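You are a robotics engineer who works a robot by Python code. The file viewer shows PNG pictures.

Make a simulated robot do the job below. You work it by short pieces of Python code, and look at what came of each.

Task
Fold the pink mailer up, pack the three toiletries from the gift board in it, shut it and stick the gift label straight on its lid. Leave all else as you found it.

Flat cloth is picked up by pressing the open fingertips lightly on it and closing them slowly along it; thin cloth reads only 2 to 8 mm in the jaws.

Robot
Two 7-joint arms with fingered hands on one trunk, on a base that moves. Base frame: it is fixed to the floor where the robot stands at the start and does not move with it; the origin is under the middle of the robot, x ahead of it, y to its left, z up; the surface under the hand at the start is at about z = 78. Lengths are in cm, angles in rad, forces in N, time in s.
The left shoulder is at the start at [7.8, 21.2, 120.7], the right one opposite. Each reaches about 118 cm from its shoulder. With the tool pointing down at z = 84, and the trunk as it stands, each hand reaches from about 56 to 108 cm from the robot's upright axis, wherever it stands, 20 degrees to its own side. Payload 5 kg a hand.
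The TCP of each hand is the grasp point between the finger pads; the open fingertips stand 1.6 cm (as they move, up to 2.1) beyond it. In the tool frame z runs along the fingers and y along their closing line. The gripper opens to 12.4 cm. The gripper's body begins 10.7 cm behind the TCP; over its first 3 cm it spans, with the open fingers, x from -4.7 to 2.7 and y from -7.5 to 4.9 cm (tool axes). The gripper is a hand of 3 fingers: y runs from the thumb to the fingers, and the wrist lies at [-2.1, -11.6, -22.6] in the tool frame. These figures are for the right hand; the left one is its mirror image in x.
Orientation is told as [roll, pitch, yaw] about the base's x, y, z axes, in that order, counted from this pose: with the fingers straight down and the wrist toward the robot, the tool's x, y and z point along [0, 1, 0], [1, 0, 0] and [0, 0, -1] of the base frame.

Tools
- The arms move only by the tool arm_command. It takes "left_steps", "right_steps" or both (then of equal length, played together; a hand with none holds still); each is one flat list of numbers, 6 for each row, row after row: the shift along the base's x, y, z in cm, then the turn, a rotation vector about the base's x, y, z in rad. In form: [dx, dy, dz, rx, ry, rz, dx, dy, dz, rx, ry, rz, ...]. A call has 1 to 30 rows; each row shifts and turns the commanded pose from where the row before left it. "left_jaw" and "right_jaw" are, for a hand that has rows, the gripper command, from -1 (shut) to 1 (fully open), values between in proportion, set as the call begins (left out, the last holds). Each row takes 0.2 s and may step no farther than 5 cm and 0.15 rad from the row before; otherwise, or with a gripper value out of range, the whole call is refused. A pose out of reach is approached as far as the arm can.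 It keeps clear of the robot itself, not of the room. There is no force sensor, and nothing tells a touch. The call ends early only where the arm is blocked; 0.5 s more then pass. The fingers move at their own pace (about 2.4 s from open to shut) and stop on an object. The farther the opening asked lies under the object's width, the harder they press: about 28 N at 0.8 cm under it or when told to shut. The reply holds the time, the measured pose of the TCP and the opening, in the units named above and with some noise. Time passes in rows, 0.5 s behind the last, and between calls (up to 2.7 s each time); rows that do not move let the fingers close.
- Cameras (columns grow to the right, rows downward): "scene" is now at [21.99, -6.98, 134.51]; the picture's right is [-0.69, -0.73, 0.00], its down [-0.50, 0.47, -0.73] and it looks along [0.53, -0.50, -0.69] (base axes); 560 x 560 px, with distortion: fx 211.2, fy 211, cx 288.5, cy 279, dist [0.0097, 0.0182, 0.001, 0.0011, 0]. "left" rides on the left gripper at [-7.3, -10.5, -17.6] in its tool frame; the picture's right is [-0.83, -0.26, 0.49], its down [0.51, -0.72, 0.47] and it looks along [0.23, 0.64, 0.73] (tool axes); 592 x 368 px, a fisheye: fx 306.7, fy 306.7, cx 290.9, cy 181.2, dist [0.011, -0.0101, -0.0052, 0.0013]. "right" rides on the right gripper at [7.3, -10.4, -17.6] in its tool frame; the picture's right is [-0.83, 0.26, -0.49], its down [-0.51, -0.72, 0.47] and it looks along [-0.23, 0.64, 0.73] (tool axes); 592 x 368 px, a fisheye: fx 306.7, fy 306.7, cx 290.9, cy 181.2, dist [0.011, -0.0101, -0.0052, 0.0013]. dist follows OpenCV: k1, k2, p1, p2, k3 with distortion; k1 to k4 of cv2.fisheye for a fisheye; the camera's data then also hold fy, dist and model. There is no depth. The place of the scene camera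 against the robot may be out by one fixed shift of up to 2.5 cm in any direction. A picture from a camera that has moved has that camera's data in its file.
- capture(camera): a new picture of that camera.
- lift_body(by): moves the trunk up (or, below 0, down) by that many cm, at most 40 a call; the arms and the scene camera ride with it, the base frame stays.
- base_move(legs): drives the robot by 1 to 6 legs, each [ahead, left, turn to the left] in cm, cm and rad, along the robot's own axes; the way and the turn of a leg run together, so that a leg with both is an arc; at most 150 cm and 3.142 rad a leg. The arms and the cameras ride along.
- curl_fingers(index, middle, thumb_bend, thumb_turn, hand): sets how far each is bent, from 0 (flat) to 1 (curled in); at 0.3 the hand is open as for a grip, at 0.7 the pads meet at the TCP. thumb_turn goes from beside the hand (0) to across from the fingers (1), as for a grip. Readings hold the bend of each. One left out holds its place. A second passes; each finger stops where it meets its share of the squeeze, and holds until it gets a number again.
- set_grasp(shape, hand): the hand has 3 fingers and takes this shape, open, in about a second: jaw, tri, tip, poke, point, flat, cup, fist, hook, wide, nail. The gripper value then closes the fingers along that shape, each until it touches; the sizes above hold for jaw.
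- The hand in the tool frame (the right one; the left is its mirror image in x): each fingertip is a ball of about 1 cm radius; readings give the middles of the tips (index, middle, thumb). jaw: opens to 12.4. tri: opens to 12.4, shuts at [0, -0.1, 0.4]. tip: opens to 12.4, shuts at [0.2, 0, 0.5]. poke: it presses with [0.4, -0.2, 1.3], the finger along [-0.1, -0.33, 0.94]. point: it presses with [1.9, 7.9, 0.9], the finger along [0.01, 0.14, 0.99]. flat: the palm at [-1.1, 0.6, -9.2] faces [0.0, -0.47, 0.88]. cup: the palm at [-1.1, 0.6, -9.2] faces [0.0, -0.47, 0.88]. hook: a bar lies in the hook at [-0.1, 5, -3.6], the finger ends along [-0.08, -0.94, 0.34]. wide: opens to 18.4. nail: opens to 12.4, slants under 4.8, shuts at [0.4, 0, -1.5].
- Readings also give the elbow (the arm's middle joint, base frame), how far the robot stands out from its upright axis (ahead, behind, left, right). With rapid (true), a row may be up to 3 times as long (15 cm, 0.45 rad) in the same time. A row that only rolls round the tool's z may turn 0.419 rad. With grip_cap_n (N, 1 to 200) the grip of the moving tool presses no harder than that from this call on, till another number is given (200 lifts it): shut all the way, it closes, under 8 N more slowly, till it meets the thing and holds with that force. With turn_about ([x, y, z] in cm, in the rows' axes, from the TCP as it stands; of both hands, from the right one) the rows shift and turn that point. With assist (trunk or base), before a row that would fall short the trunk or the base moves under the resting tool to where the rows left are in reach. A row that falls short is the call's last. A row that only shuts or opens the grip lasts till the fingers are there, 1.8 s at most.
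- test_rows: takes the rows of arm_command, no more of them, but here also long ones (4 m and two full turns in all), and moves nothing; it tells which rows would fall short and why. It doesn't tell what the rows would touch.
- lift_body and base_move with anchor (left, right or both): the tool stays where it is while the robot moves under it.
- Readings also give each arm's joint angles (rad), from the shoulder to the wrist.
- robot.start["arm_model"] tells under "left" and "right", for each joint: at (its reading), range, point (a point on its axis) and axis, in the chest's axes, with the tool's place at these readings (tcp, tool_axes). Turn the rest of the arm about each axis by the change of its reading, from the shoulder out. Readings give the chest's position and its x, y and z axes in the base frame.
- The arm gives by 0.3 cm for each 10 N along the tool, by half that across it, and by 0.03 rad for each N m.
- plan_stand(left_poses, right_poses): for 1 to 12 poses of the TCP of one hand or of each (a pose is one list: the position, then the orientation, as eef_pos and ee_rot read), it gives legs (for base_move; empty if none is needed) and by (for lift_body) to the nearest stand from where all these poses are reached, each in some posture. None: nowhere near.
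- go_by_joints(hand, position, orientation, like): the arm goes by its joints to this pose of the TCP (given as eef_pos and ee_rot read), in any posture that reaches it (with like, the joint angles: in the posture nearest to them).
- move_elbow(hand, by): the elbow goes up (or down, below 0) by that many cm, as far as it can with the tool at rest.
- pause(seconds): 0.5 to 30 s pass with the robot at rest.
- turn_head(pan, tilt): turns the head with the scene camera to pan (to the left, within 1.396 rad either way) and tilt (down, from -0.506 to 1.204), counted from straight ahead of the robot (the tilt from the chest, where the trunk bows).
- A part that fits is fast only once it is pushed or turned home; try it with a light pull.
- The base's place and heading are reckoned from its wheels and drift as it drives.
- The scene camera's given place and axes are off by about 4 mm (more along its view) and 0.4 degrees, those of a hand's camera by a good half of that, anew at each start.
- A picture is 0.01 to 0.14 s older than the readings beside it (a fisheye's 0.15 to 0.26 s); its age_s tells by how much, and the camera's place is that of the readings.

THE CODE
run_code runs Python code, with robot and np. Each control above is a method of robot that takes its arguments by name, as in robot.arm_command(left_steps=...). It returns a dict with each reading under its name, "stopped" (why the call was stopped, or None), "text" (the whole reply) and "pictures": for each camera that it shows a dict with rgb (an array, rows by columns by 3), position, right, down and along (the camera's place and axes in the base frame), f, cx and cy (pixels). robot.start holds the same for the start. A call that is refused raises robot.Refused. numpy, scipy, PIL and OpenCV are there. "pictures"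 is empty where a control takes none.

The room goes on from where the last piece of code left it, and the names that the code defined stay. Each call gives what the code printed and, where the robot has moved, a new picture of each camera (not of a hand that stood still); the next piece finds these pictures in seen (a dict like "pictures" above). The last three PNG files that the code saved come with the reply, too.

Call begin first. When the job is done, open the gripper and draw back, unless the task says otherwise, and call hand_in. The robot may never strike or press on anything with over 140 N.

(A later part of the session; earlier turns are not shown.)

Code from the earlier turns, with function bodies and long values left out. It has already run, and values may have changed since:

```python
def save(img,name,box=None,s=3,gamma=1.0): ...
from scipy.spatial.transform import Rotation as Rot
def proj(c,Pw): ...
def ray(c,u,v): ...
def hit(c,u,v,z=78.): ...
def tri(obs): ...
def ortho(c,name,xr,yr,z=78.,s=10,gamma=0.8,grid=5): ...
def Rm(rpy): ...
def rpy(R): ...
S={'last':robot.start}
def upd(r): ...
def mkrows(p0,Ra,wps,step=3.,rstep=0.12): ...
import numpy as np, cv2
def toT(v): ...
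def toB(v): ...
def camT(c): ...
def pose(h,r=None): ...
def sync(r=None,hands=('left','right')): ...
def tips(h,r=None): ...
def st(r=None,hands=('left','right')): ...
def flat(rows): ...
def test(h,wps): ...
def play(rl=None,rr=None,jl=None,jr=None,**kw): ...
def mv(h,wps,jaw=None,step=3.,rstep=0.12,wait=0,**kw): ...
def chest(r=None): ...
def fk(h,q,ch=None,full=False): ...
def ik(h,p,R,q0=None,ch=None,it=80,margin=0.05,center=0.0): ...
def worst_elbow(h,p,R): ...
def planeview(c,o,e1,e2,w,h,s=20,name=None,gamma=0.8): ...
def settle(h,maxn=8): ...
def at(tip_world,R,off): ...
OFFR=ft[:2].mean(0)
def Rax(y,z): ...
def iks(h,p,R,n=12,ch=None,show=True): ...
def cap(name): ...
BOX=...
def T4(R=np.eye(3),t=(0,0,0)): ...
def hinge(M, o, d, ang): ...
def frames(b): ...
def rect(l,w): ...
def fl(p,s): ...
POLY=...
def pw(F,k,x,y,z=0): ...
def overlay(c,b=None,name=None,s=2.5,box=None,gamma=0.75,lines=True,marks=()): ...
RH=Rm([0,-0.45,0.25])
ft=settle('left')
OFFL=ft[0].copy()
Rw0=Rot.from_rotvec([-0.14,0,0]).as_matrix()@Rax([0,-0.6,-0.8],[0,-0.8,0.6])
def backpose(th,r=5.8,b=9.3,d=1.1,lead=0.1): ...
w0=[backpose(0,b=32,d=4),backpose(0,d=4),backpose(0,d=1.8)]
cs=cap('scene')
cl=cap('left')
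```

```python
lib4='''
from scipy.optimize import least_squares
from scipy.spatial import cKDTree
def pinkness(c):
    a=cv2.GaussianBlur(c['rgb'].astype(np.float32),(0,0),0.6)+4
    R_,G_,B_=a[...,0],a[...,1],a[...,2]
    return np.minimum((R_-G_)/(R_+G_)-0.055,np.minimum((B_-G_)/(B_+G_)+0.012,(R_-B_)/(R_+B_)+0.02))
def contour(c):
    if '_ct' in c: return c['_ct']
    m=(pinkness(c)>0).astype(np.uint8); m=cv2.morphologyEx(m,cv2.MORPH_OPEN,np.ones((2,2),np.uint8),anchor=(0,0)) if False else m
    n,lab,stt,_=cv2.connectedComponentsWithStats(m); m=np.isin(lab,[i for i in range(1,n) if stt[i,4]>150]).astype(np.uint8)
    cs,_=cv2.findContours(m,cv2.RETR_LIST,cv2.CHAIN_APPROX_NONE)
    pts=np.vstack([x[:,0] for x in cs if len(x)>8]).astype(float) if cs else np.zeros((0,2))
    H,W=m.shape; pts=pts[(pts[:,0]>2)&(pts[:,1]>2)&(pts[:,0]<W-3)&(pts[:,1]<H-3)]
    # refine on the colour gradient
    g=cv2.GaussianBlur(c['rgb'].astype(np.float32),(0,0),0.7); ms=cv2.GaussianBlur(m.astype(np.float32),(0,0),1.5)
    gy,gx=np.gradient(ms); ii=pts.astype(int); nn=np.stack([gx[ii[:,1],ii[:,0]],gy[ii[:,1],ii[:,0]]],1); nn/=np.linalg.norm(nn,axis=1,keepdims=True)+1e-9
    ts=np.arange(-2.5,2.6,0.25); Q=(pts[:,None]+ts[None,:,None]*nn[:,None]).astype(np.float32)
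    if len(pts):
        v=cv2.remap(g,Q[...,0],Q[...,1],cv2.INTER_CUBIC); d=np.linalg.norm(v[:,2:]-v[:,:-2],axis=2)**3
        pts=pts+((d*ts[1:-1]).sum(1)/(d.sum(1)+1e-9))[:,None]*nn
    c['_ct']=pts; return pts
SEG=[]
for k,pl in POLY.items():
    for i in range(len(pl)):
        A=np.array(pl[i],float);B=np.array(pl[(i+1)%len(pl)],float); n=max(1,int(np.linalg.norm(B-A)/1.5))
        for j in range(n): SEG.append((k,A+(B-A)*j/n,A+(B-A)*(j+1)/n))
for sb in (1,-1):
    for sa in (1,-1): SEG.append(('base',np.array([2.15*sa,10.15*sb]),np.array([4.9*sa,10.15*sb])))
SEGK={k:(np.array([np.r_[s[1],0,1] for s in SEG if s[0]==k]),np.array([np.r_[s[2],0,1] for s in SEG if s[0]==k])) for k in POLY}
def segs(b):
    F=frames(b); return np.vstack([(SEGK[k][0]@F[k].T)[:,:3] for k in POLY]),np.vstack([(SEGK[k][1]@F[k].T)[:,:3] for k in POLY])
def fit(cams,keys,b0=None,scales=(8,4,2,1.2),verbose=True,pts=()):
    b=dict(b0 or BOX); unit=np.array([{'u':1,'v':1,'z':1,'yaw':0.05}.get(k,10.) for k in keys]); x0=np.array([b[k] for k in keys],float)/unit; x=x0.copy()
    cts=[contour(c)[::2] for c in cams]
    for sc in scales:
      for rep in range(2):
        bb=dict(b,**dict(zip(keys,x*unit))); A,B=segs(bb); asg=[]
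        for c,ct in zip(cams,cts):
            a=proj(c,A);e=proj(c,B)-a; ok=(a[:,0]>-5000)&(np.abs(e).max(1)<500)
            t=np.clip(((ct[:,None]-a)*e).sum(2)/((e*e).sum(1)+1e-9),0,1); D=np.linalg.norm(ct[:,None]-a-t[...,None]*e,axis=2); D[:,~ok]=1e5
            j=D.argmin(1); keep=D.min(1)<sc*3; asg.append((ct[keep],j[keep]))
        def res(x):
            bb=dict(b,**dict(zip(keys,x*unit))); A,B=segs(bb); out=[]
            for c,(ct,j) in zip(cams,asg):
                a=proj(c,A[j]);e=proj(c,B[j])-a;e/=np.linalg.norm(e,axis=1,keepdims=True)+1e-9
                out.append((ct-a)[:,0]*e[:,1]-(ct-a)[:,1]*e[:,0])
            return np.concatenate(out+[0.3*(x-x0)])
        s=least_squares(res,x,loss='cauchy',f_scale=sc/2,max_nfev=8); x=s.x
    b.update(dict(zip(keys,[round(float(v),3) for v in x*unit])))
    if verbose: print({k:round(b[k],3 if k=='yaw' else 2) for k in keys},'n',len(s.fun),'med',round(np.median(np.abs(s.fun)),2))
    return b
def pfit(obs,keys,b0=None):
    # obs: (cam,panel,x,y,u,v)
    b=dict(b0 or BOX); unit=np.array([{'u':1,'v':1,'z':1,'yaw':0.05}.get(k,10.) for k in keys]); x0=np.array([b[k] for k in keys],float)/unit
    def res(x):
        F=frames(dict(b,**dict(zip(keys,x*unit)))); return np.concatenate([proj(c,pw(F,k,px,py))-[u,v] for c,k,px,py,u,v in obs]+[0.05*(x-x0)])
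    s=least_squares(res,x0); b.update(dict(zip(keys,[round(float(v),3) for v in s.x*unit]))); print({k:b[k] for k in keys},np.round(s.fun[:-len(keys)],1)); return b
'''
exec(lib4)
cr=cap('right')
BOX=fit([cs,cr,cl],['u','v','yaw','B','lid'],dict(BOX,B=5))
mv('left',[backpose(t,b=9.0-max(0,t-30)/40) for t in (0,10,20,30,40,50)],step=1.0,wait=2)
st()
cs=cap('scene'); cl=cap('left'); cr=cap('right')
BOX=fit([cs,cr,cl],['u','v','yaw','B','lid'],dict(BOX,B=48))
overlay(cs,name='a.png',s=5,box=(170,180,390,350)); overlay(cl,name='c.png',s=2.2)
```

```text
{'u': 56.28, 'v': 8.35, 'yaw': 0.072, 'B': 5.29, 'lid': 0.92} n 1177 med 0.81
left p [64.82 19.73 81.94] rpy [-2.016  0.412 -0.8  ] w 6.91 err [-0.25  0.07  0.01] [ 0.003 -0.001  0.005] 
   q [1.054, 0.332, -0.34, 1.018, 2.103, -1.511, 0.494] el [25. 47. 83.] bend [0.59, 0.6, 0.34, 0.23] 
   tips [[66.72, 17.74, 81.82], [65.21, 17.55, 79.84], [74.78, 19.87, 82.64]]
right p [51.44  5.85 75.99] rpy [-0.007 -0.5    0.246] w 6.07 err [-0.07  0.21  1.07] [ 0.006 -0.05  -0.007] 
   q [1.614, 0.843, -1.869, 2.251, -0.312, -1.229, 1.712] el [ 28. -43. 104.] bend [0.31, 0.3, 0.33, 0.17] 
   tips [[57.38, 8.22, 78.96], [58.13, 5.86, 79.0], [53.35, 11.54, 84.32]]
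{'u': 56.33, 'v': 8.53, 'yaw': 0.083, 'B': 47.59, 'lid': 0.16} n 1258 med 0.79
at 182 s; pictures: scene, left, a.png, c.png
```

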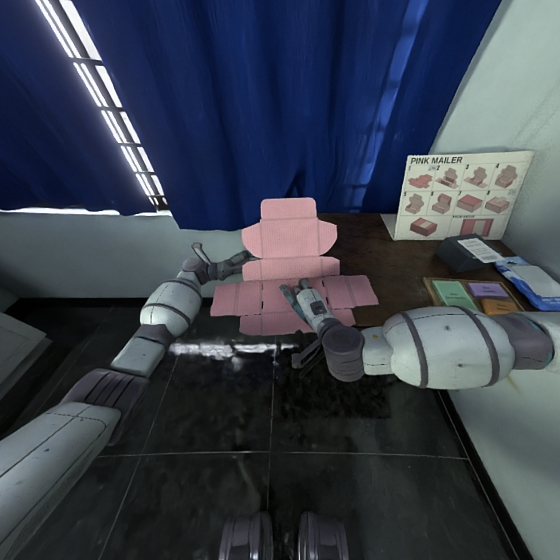

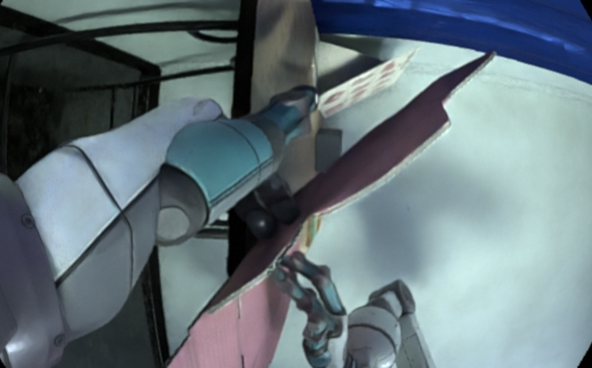

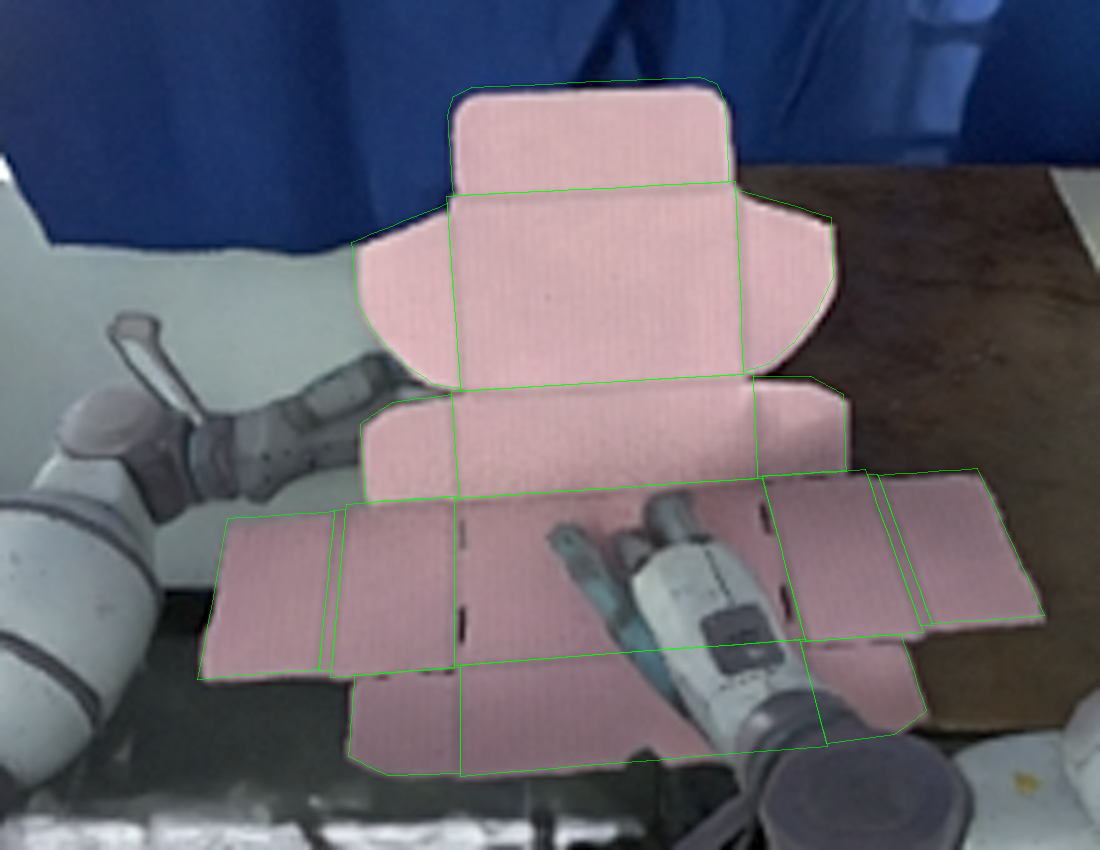

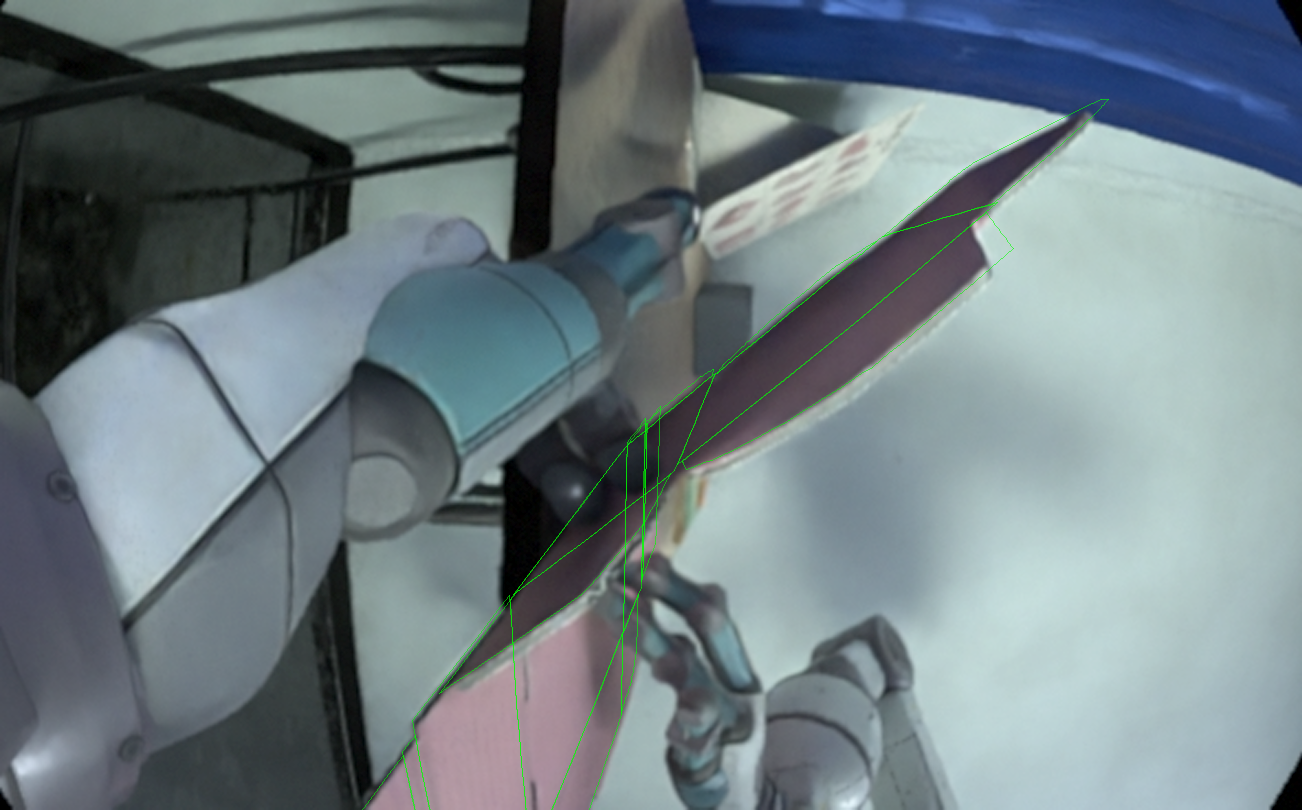

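```python
def look(keys,b0=None,cams=('scene','left','right'),show=('scene','left'),sbox=None,**kw):
    global BOX,C
    C={k:cap(k) for k in set(cams)|set(show)}
    if keys: BOX=fit([C[k] for k in cams],keys,dict(BOX,**(b0 or {})),**kw)
    for k,nm in zip(show,'abc'):
        if k=='scene':
            u,v=proj(C[k],[BOX['u'],BOX['v'],84]); x0=int(np.clip(u-110,0,340));y0=int(np.clip(v-100,0,390))
            overlay(C[k],name=nm+'.png',s=5,box=sbox or (x0,y0,x0+220,y0+170))
        else: overlay(C[k],name=nm+'.png',s=2.2)
mv('left',[backpose(t,b=max(7.0,9.0-max(0,t-30)/30)) for t in (60,70,80,90,95)],step=1.0,wait=2)
look(['u','v','yaw','B','lid'],dict(B=93),show=())
mv('left',[backpose(t,b=7.5) for t in (85,75,65,55,45)],step=1.0,wait=3)
look(['u','v','yaw','B','lid'],dict(B=62))
st()
```

```text
{'u': 56.31, 'v': 8.44, 'yaw': 0.086, 'B': 91.24, 'lid': -0.5} n 1344 med 0.83
{'u': 56.52, 'v': 8.43, 'yaw': 0.078, 'B': 66.19, 'lid': -4.85} n 1159 med 1.01
left p [64.91 18.94 82.04] rpy [-2.091  0.464 -0.82 ] w 6.96 err [-0.44  0.03  0.37] [ 0.001 -0.003  0.003] 
   q [1.037, 0.328, -0.347, 1.033, 2.115, -1.48, 0.572] el [24. 47. 83.] bend [0.6, 0.61, 0.34, 0.23] 
   tips [[66.77, 16.93, 81.89], [65.14, 17.0, 79.85], [74.9, 19.19, 81.89]]
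right p [51.57  5.73 76.  ] rpy [-0.007 -0.494  0.237] w 5.92 err [0.07 0.09 1.08] [ 0.005 -0.044 -0.016] 
   q [1.613, 0.843, -1.869, 2.246, -0.305, -1.229, 1.714] el [ 28. -43. 104.] bend [0.29, 0.29, 0.33, 0.17] 
   tips [[57.63, 8.14, 79.23], [58.39, 6.18, 79.21], [53.59, 11.42, 84.31]]
at 188 s; pictures: scene, left, a.png, b.png
```

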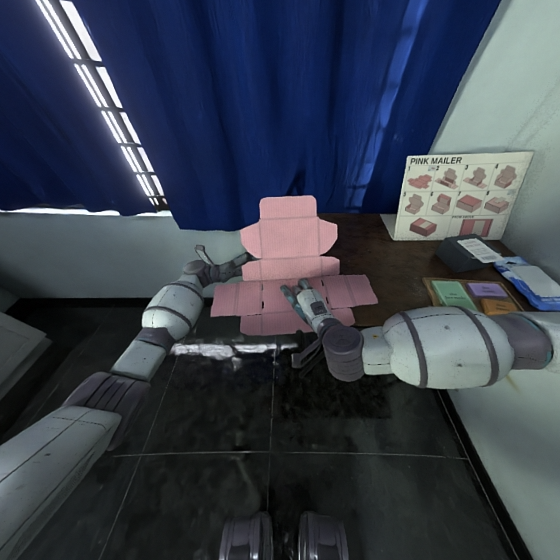

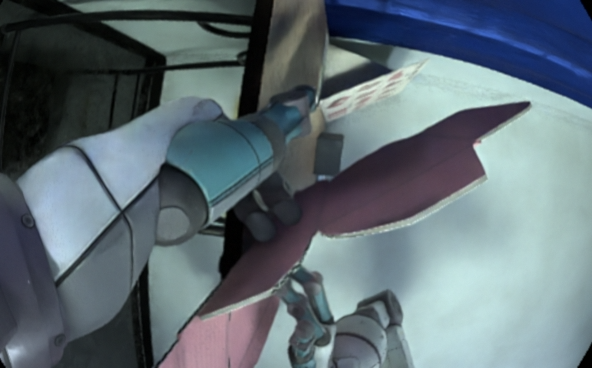

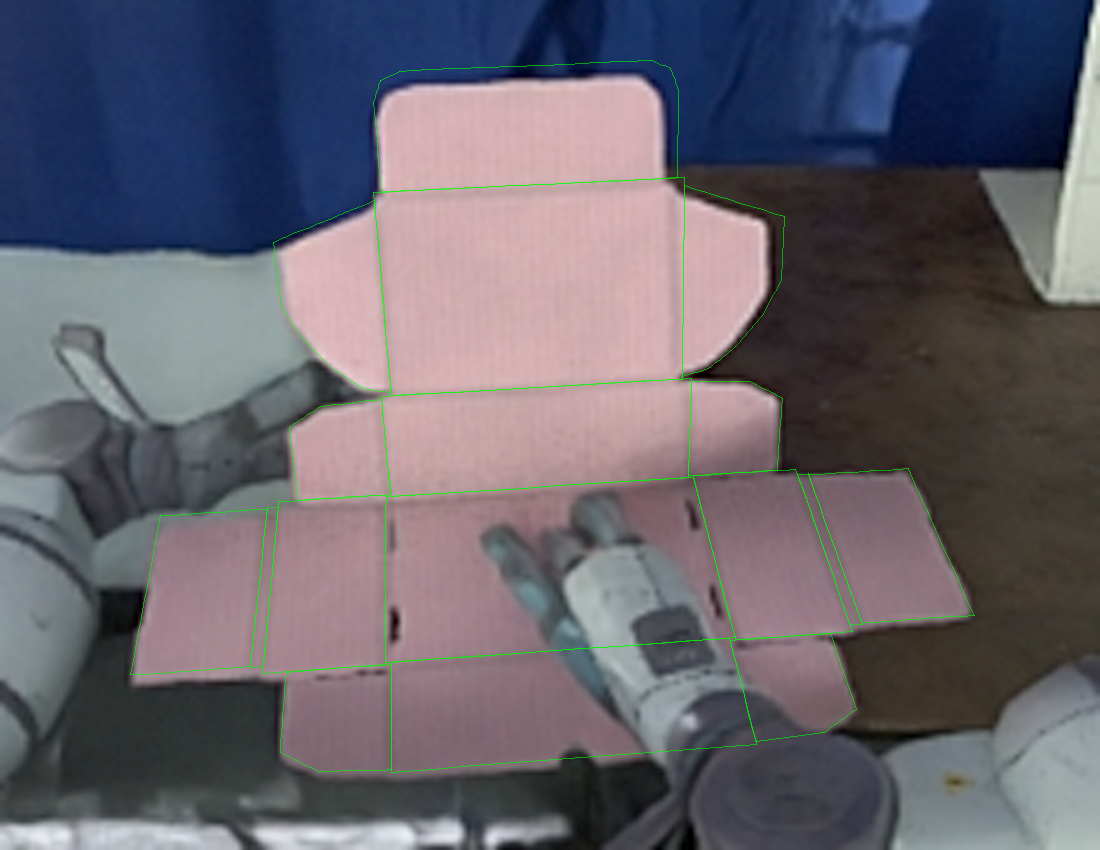

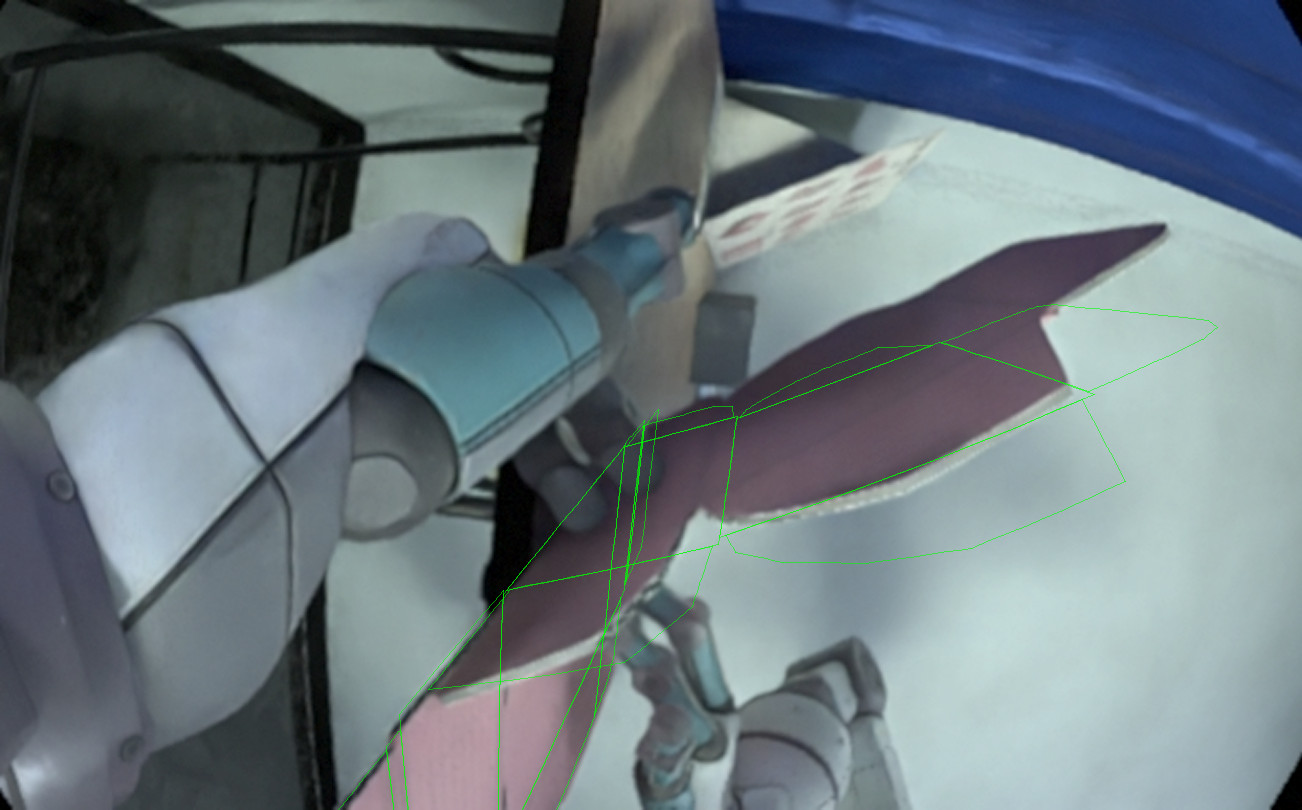

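```python
BOX=fit([C[k] for k in C],['u','v','yaw','B','lid'],dict(BOX,B=55,lid=0),scales=(4,2,1.2))
mv('left',[backpose(t,b=7.0) for t in (55,70,85,100,110,120,126,131)],step=1.2,wait=5)
look(['u','v','yaw','B','lid'],dict(B=127),scales=(4,2,1.2))
st()
```

```text
{'u': 56.51, 'v': 8.54, 'yaw': 0.079, 'B': 56.59, 'lid': -4.61} n 1202 med 0.85
{'u': 56.21, 'v': 7.93, 'yaw': 0.083, 'B': 125.29, 'lid': 0.94} n 1193 med 0.7
left p [58.99 17.88 81.77] rpy [-0.925 -0.545 -0.894] w 7.0 err [-0.2  -0.05  0.27] [-0.001 -0.004 -0.004] 
   q [0.948, 0.346, -0.232, 1.393, 1.861, -1.449, -0.616] el [20. 48. 81.] bend [0.6, 0.6, 0.34, 0.23] 
   tips [[59.41, 15.74, 83.43], [61.19, 15.95, 81.71], [59.87, 17.33, 91.7]]
right p [51.5   6.01 76.03] rpy [-0.007 -0.5    0.247] w 6.07 err [-0.01  0.37  1.11] [ 0.006 -0.05  -0.006] 
   q [1.616, 0.843, -1.869, 2.251, -0.311, -1.223, 1.71] el [ 28. -43. 104.] bend [0.31, 0.3, 0.33, 0.17] 
   tips [[57.45, 8.43, 78.99], [58.22, 6.08, 79.05], [53.41, 11.7, 84.36]]
at 193 s; pictures: scene, left, a.png, b.png
```

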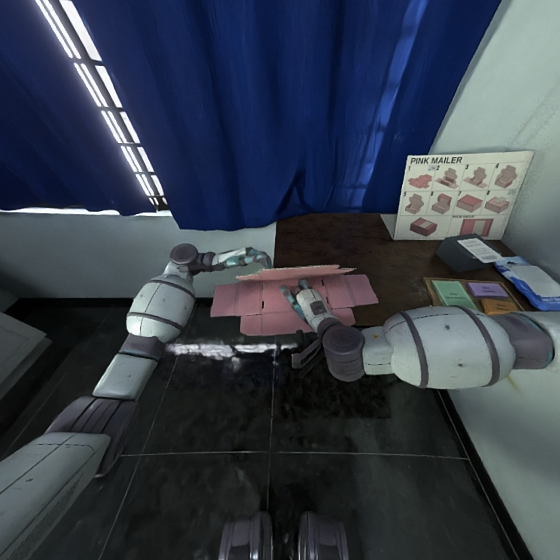

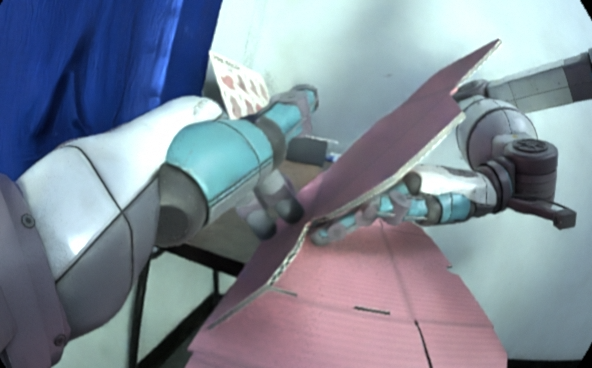

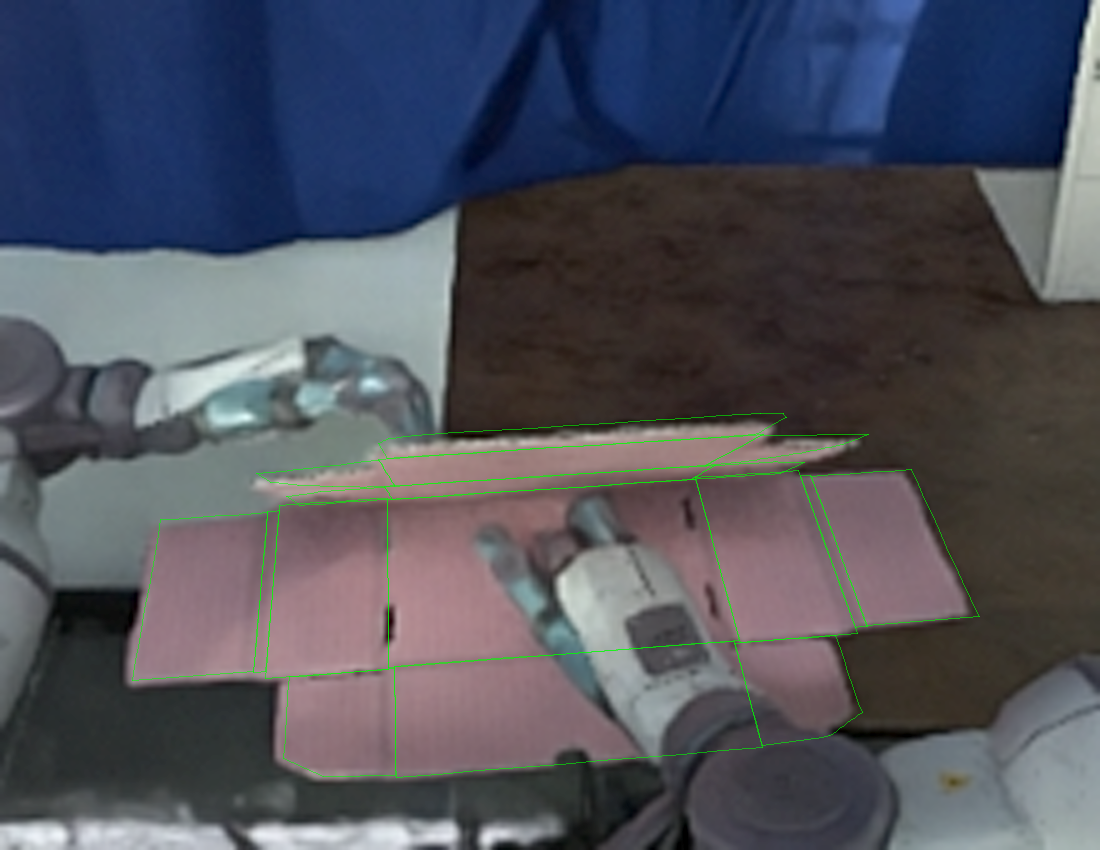

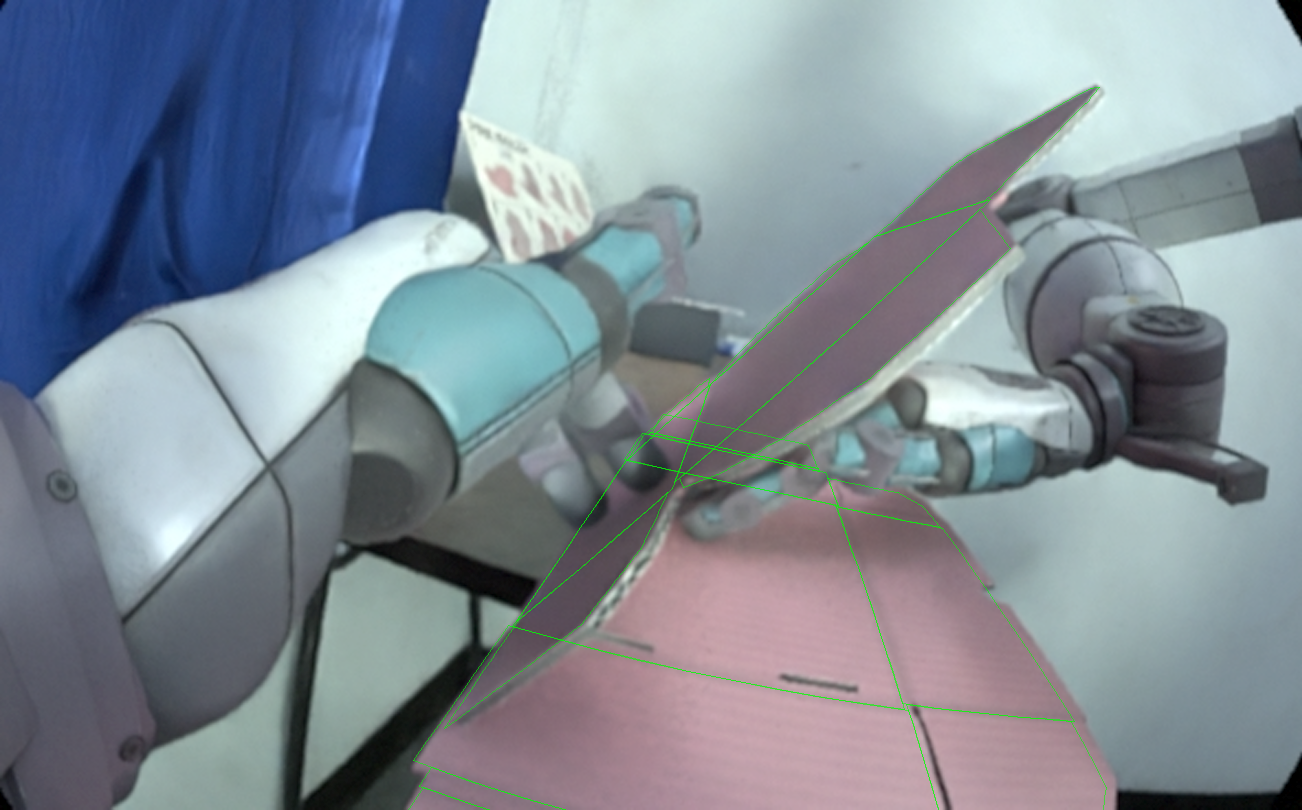

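```python
BOX['v']=8.4
mv('left',[backpose(t,b=7.0) for t in (120,110,100,90,80,70)],step=1.2,wait=3)
look(['u','v','yaw','B','lid'],dict(B=88),scales=(6,3,2,1.2),show=())
upd(robot.pause(seconds=20))
look(['u','v','yaw','B','lid'],scales=(4,2,1.2))
```

```text
{'u': 56.38, 'v': 8.47, 'yaw': 0.075, 'B': 89.04, 'lid': -2.56} n 1497 med 1.09
{'u': 56.49, 'v': 8.46, 'yaw': 0.095, 'B': 86.48, 'lid': 0.45} n 1329 med 0.98
at 217 s; pictures: scene, right, left, a.png, b.png
```

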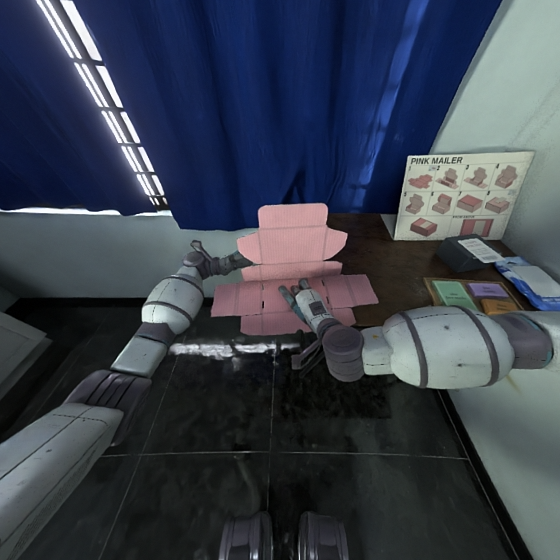

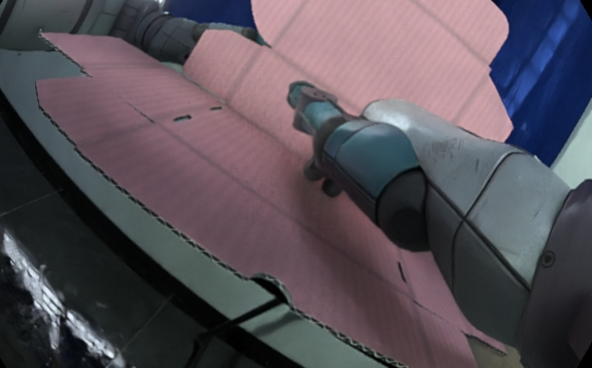

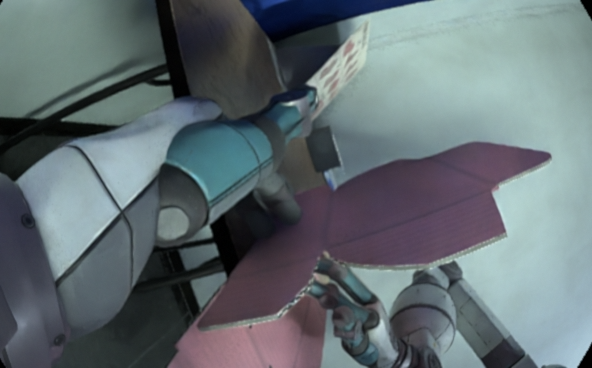

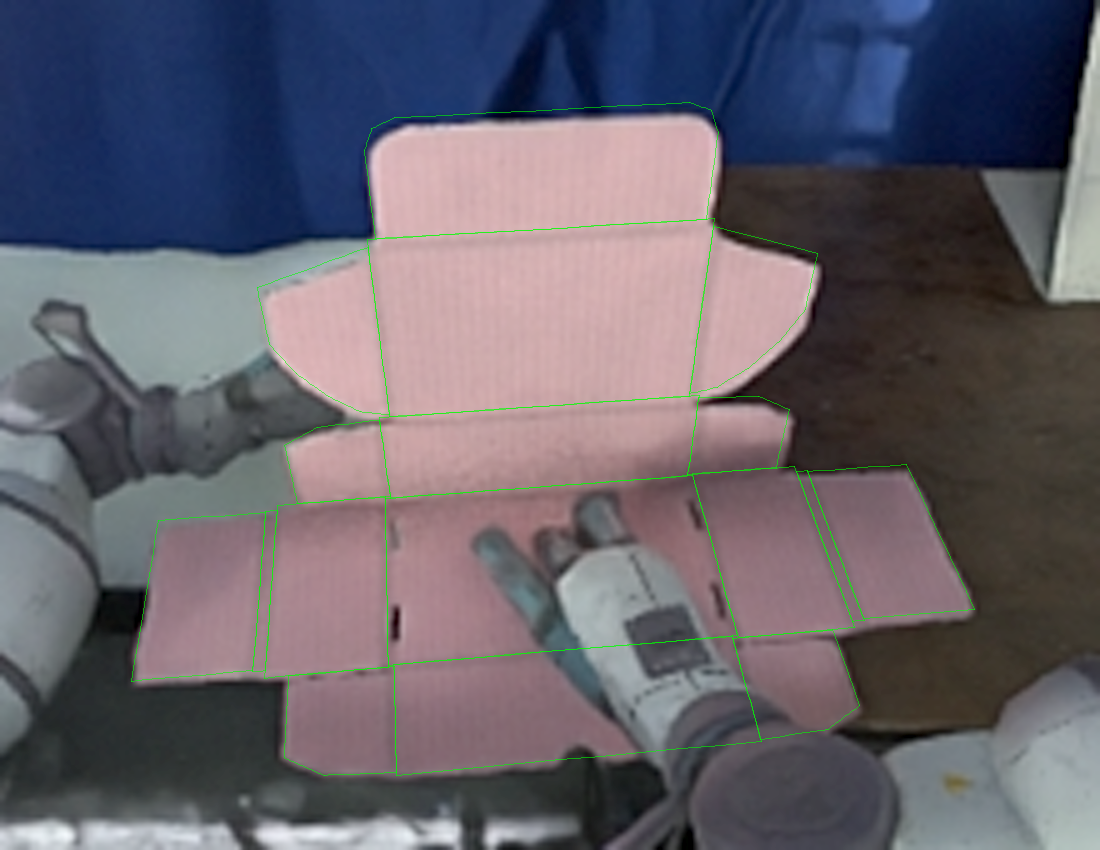

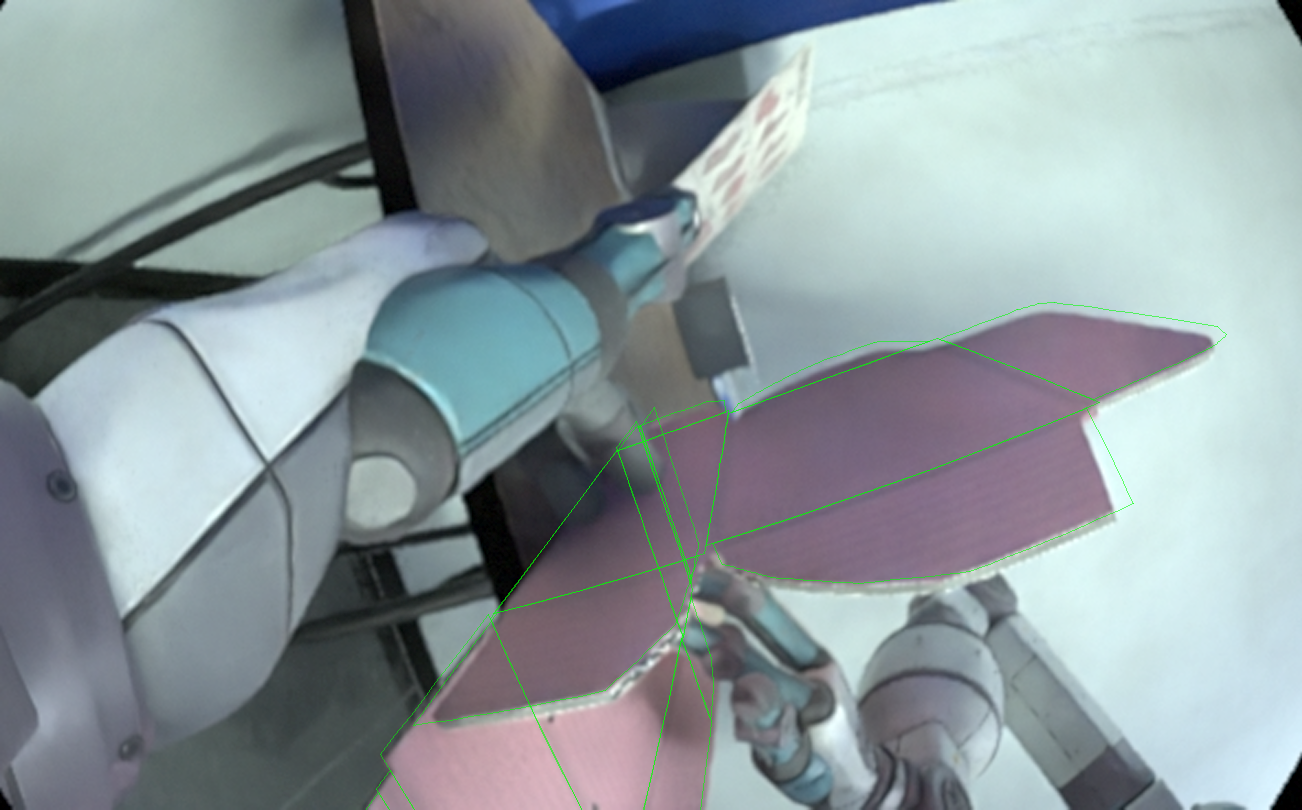

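```python
lib5='''
def two(a,b,l1,l2,side):
    d=np.linalg.norm(b-a); n=(b-a)/d
    if d>=l1+l2: return a+n*d*l1/(l1+l2)
    x=(l1*l1-l2*l2+d*d)/(2*d); s=side-n*(side@n); s/=np.linalg.norm(s)
    return a+n*x+s*np.sqrt(max(l1*l1-x*x,0))
def handsph(h,ft=None):
    ft=np.array(ft if ft is not None else S['last'][h+'_fingertips'],float).copy()
    m=np.array([1,1,1.]) if h=='left' else np.array([-1,1,1.]); ft=ft*m; out=[]
    def seg(nm,a,b,r0,r1,n):
        for t in np.linspace(0,1,n): out.append((nm,(a+(b-a)*t)*m,r0+(r1-r0)*t))
    for nm,mc,tp in (('idx',np.array([-1.0,4.6,-10.6]),ft[0]),('mid',np.array([1.5,5.0,-10.4]),ft[1])):
        d=tp-mc; side=np.array([0,d[2],-d[1]]); L=5.5 if nm=='idx' else 5.7
        pip=two(mc,tp,5.9,L-0.2 if np.linalg.norm(d)>9 else L-0.9,side)
        if np.linalg.norm(d)<9.5:
            e=tp-pip; dip=two(pip,tp,3.0,2.6,np.array([0,e[2],-e[1]])); seg(nm,pip,dip,1.2,1.1,4); seg(nm,dip,tp,1.1,1.0,4)
        else:
            seg(nm,pip,tp+(pip-tp)*0.25,1.25,1.1,5); out.append((nm+'tip',tp*m,1.0))
        seg(nm,mc,pip,1.4,1.25,6)
    for x0,x1 in ((-1.0,0.0),(1.6,2.2)): seg('palm',np.array([x0,4.6,-10.9]),np.array([x1,-5,-15.5]),1.5,1.9,8)
    cm=np.array([-1.2,-2.8,-12.3]); tp=ft[2]; d=tp-cm
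    side=np.array([-0.6,-1,0]) if abs(tp[0])<3 else np.array([-1,-0.5,0.3])
    j=two(cm,tp,6.0,6.9,side); seg('thb',cm,j,2.0,1.5,5); seg('thb',j,tp+(j-tp)*0.2,1.4,1.1,6); out.append(('thbtip',tp*m,1.0))
    seg('wrist',np.array([2.1,-6.5,-16.0]),np.array([2.1,-9.0,-19.2]),2.8,3.4,3); out.append(('wrist',np.array([2.1,-11.6,-22.6])*m,5.2))
    seg('cam',np.array([-1,-10.0,-20.0]),np.array([-8,-11,-18.5]),1.5,2.2,4)
    return [o[0] for o in out],np.array([o[1] for o in out]),np.array([o[2] for o in out])
def polydist(Q,pl):
    pl=np.array(pl,float); A=pl;B=np.roll(pl,-1,0);e=B-A
    t=np.clip(((Q[:,None,:2]-A)*e).sum(2)/(e*e).sum(1),0,1); D=np.linalg.norm(Q[:,None,:2]-A-t[...,None]*e,axis=2).min(1)
    cr=e[:,0]*(Q[:,None,1]-A[:,1])-e[:,1]*(Q[:,None,0]-A[:,0]); ins=(cr>=0).all(1)|(cr<=0).all(1)
    return np.hypot(np.where(ins,0,D),Q[:,2])
def boxdist(Pw,lo,hi): return np.linalg.norm(np.maximum(0,np.maximum(np.array(lo)-Pw,Pw-np.array(hi))),axis=1)
OBST={'table':([44.7,-76,76.3],[104,15.8,78]),'board':([45,-61,78],[63,-34,82]),'disp':([64,-60,78],[79,-46,87.5]),'card':([83,-76,78],[104,-32.5,105]),'wall':([-100,-200,0],[200,-75,300]),'curtain':([99,-100,60],[200,200,300])}
def armsph(h,p,R,q0=None,ft=None):
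    nm,c,r=handsph(h,ft); Pw=p+c@R.T
    q,e,er,pts=ik(h,p,R,q0,it=40); w=pts[5]; el=pts[3]; n=(el-w)/np.linalg.norm(el-w)
    ex=[(w+n*6,4.8),(w+n*14,7.2),(w+n*20,7.2),(w+n*30,5.5),(el,6.5)]
    return nm+['arm']*5,np.vstack([Pw,[x[0] for x in ex]]),np.r_[r,[x[1] for x in ex]],q,e+30*er
def check(h,path,other=None,thr=0.8,ft=None,oft=None):
    # path: list of ((p,R),box)
    o='left' if h=='right' else 'right'; op=other or pose(o); on,oP,orr,_,_=armsph(o,*op,ft=oft); q=None; worst={}
    for i,((p,R),b) in enumerate(path):
        nm,Pw,r,q,e=armsph(h,np.array(p,float),R,q,ft); nm=np.array(nm)
        if e>0.5: print('  ik?',i,round(e,1))
        D={}
        F=frames(b)
        for k in POLY:
            Q=(Pw-F[k][:3,3])@F[k][:3,:3]; D[k]=polydist(Q,POLY[k])-r-0.1
        for k,(lo,hi) in OBST.items(): D[k]=boxdist(Pw,lo,hi)-r
        D['other']=(np.linalg.norm(Pw[:,None]-oP,axis=2)-r[:,None]-orr).min(1)-1
        for k,d in D.items():
            for n_ in set(nm[d<thr]):
                v=d[nm==n_].min()
                if v<worst.get((n_,k),(9,0))[0]: worst[(n_,k)]=(round(float(v),1),i)
    print('  clear:',', '.join('%s/%s %.1f@%d'%(a,b_,v[0],v[1]) for (a,b_),v in sorted(worst.items(),key=lambda x:x[1][0])),'| q',np.round(q,2))
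def bx(a,b,z,B=None):
    return pw(frames(B or BOX),'base',a,b,z)
def RB(r,p,y): return Rm([r,p,y+BOX['yaw']])
'''
exec(lib5)
BOX.update(u=56.3,v=8.25,yaw=0.082,B=87,lid=0)
mv('left',[backpose(70,b=12,d=3),backpose(70,b=26,d=3,r=9)],step=2.5)
mv('left',[at(bx(10,30,10),RB(0,-0.2,-1.75),[-1.64,11.9,-3.0])])
upd(robot.set_grasp(shape='flat',hand='left')); settle('left')
upd(robot.curl_fingers(middle=1.0,hand='left')); ft=settle('left'); print(ft); PTL=ft[0].copy()
def earpose(k,th,yaw,pitch=-0.2,r=4.6,hgt=2.8,d=1.15,off=None,roll=0):
    b=dict(BOX,**{k:th}); F=frames(b); sg={'eFL':1,'eFR':-1,'eBL':-1,'eBR':1}[k]
    return at(pw(F,k,r,hgt*sg,-d),RB(roll,pitch,yaw),off),b
path=[earpose('eBL',th,np.interp(th,[0,40,130],[-1.9,-1.7,-1.2]),off=PTL) for th in (0,15,30,45,60,75,90,105,120,132)]
check('left',path)
st(hands=['left'])
```

```text
[[-1.54 11.85 -3.02]
 [ 1.4  -2.52 -4.14]
 [-5.1   6.91 -5.82]]
  clear: idxtip/eBL 0.0@1, idx/eBL 0.2@0, midtip/iL 0.2@9, mid/iL 0.5@5 | q [ 0.8   0.71 -0.4   1.93  1.25 -1.12 -0.61]
left p [66.14 49.94 82.86] rpy [-1.000e-03 -2.010e-01 -1.666e+00] w 5.15 err [-0.37  0.12  0.06] [-0.001  0.001  0.002] 
   q [1.285, 0.737, -0.431, 1.161, 1.696, -1.749, -1.478] el [26. 64. 97.] bend [0.0, 0.88, 0.33, 0.11] 
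   tips [[63.57, 39.13, 88.19], [67.85, 53.09, 86.41], [60.54, 44.84, 89.95]]
at 233 s; pictures: scene, right, left
```

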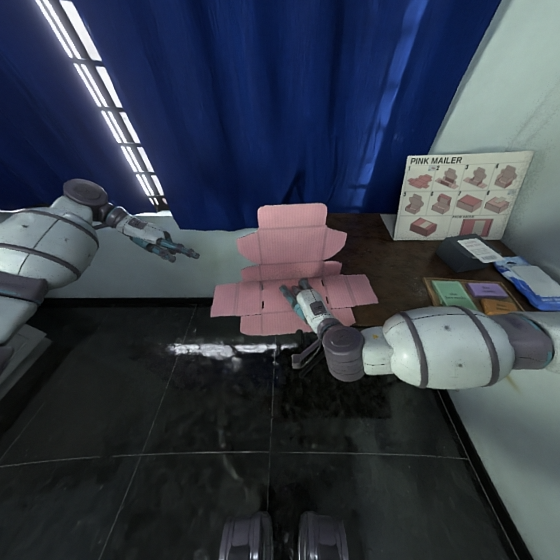

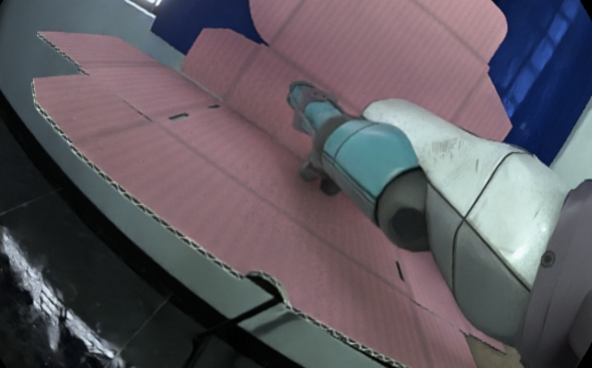

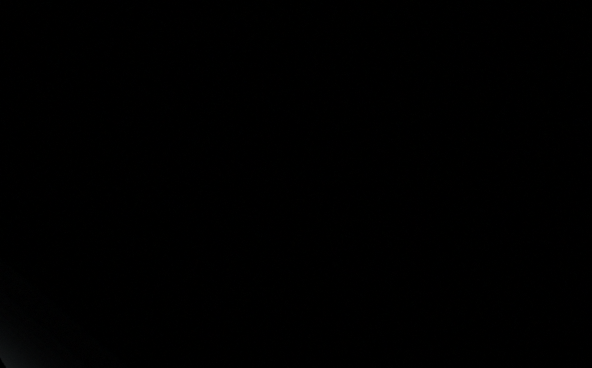

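```python
ths=(0,15,30,45,60,75,90,105,120,130)
path=[earpose('eBL',th,np.interp(th,[0,40,130],[-1.8,-1.65,-1.2]),pitch=-0.12,hgt=3.0,off=PTL) for th in ths]
pre=[earpose('eBL',0,-1.75,pitch=-0.12,hgt=3.5,r=11,d=2.5,off=PTL),earpose('eBL',0,-1.8,pitch=-0.12,hgt=3.0,d=2.5,off=PTL)]
check('left',pre+path)
mv('left',[p for p,b in pre],step=2)
mv('left',[p for p,b in path[:5]],step=1,wait=2)
look(['B','eBL'],dict(eBL=58),scales=(4,2,1.2),show=('scene','left','right'))
st()
```

```text
clear: idxtip/eBL 0.0@2, idx/eBL 0.1@2 | q [ 0.85  0.73 -0.44  1.95  1.21 -1.19 -0.53]
{'B': 94.56, 'eBL': 58.0} n 1064 med 1.23
left p [58.84 33.72 76.9 ] rpy [ 1.000e-03 -1.250e-01 -1.467e+00] w 5.23 err [-0.19  0.03  0.04] [-0.005 -0.002  0.001] 
   q [1.014, 0.724, -0.459, 1.663, 1.515, -1.398, -1.028] el [19. 63. 90.] bend [0.01, 1.0, 0.33, 0.12] 
   tips [[58.54, 22.25, 81.21], [60.01, 35.62, 83.69], [54.39, 27.09, 83.53]]
right p [51.44  6.12 76.03] rpy [-0.012 -0.499  0.256] w 5.93 err [-0.07  0.48  1.11] [ 0.002 -0.05   0.001] 
   q [1.614, 0.841, -1.873, 2.25, -0.312, -1.22, 1.709] el [ 28. -43. 104.] bend [0.3, 0.3, 0.33, 0.17] 
   tips [[57.53, 8.78, 79.12], [58.12, 6.12, 79.11], [53.31, 11.86, 84.33]]
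at 238 s; pictures: scene, left, a.png, b.png, c.png
```

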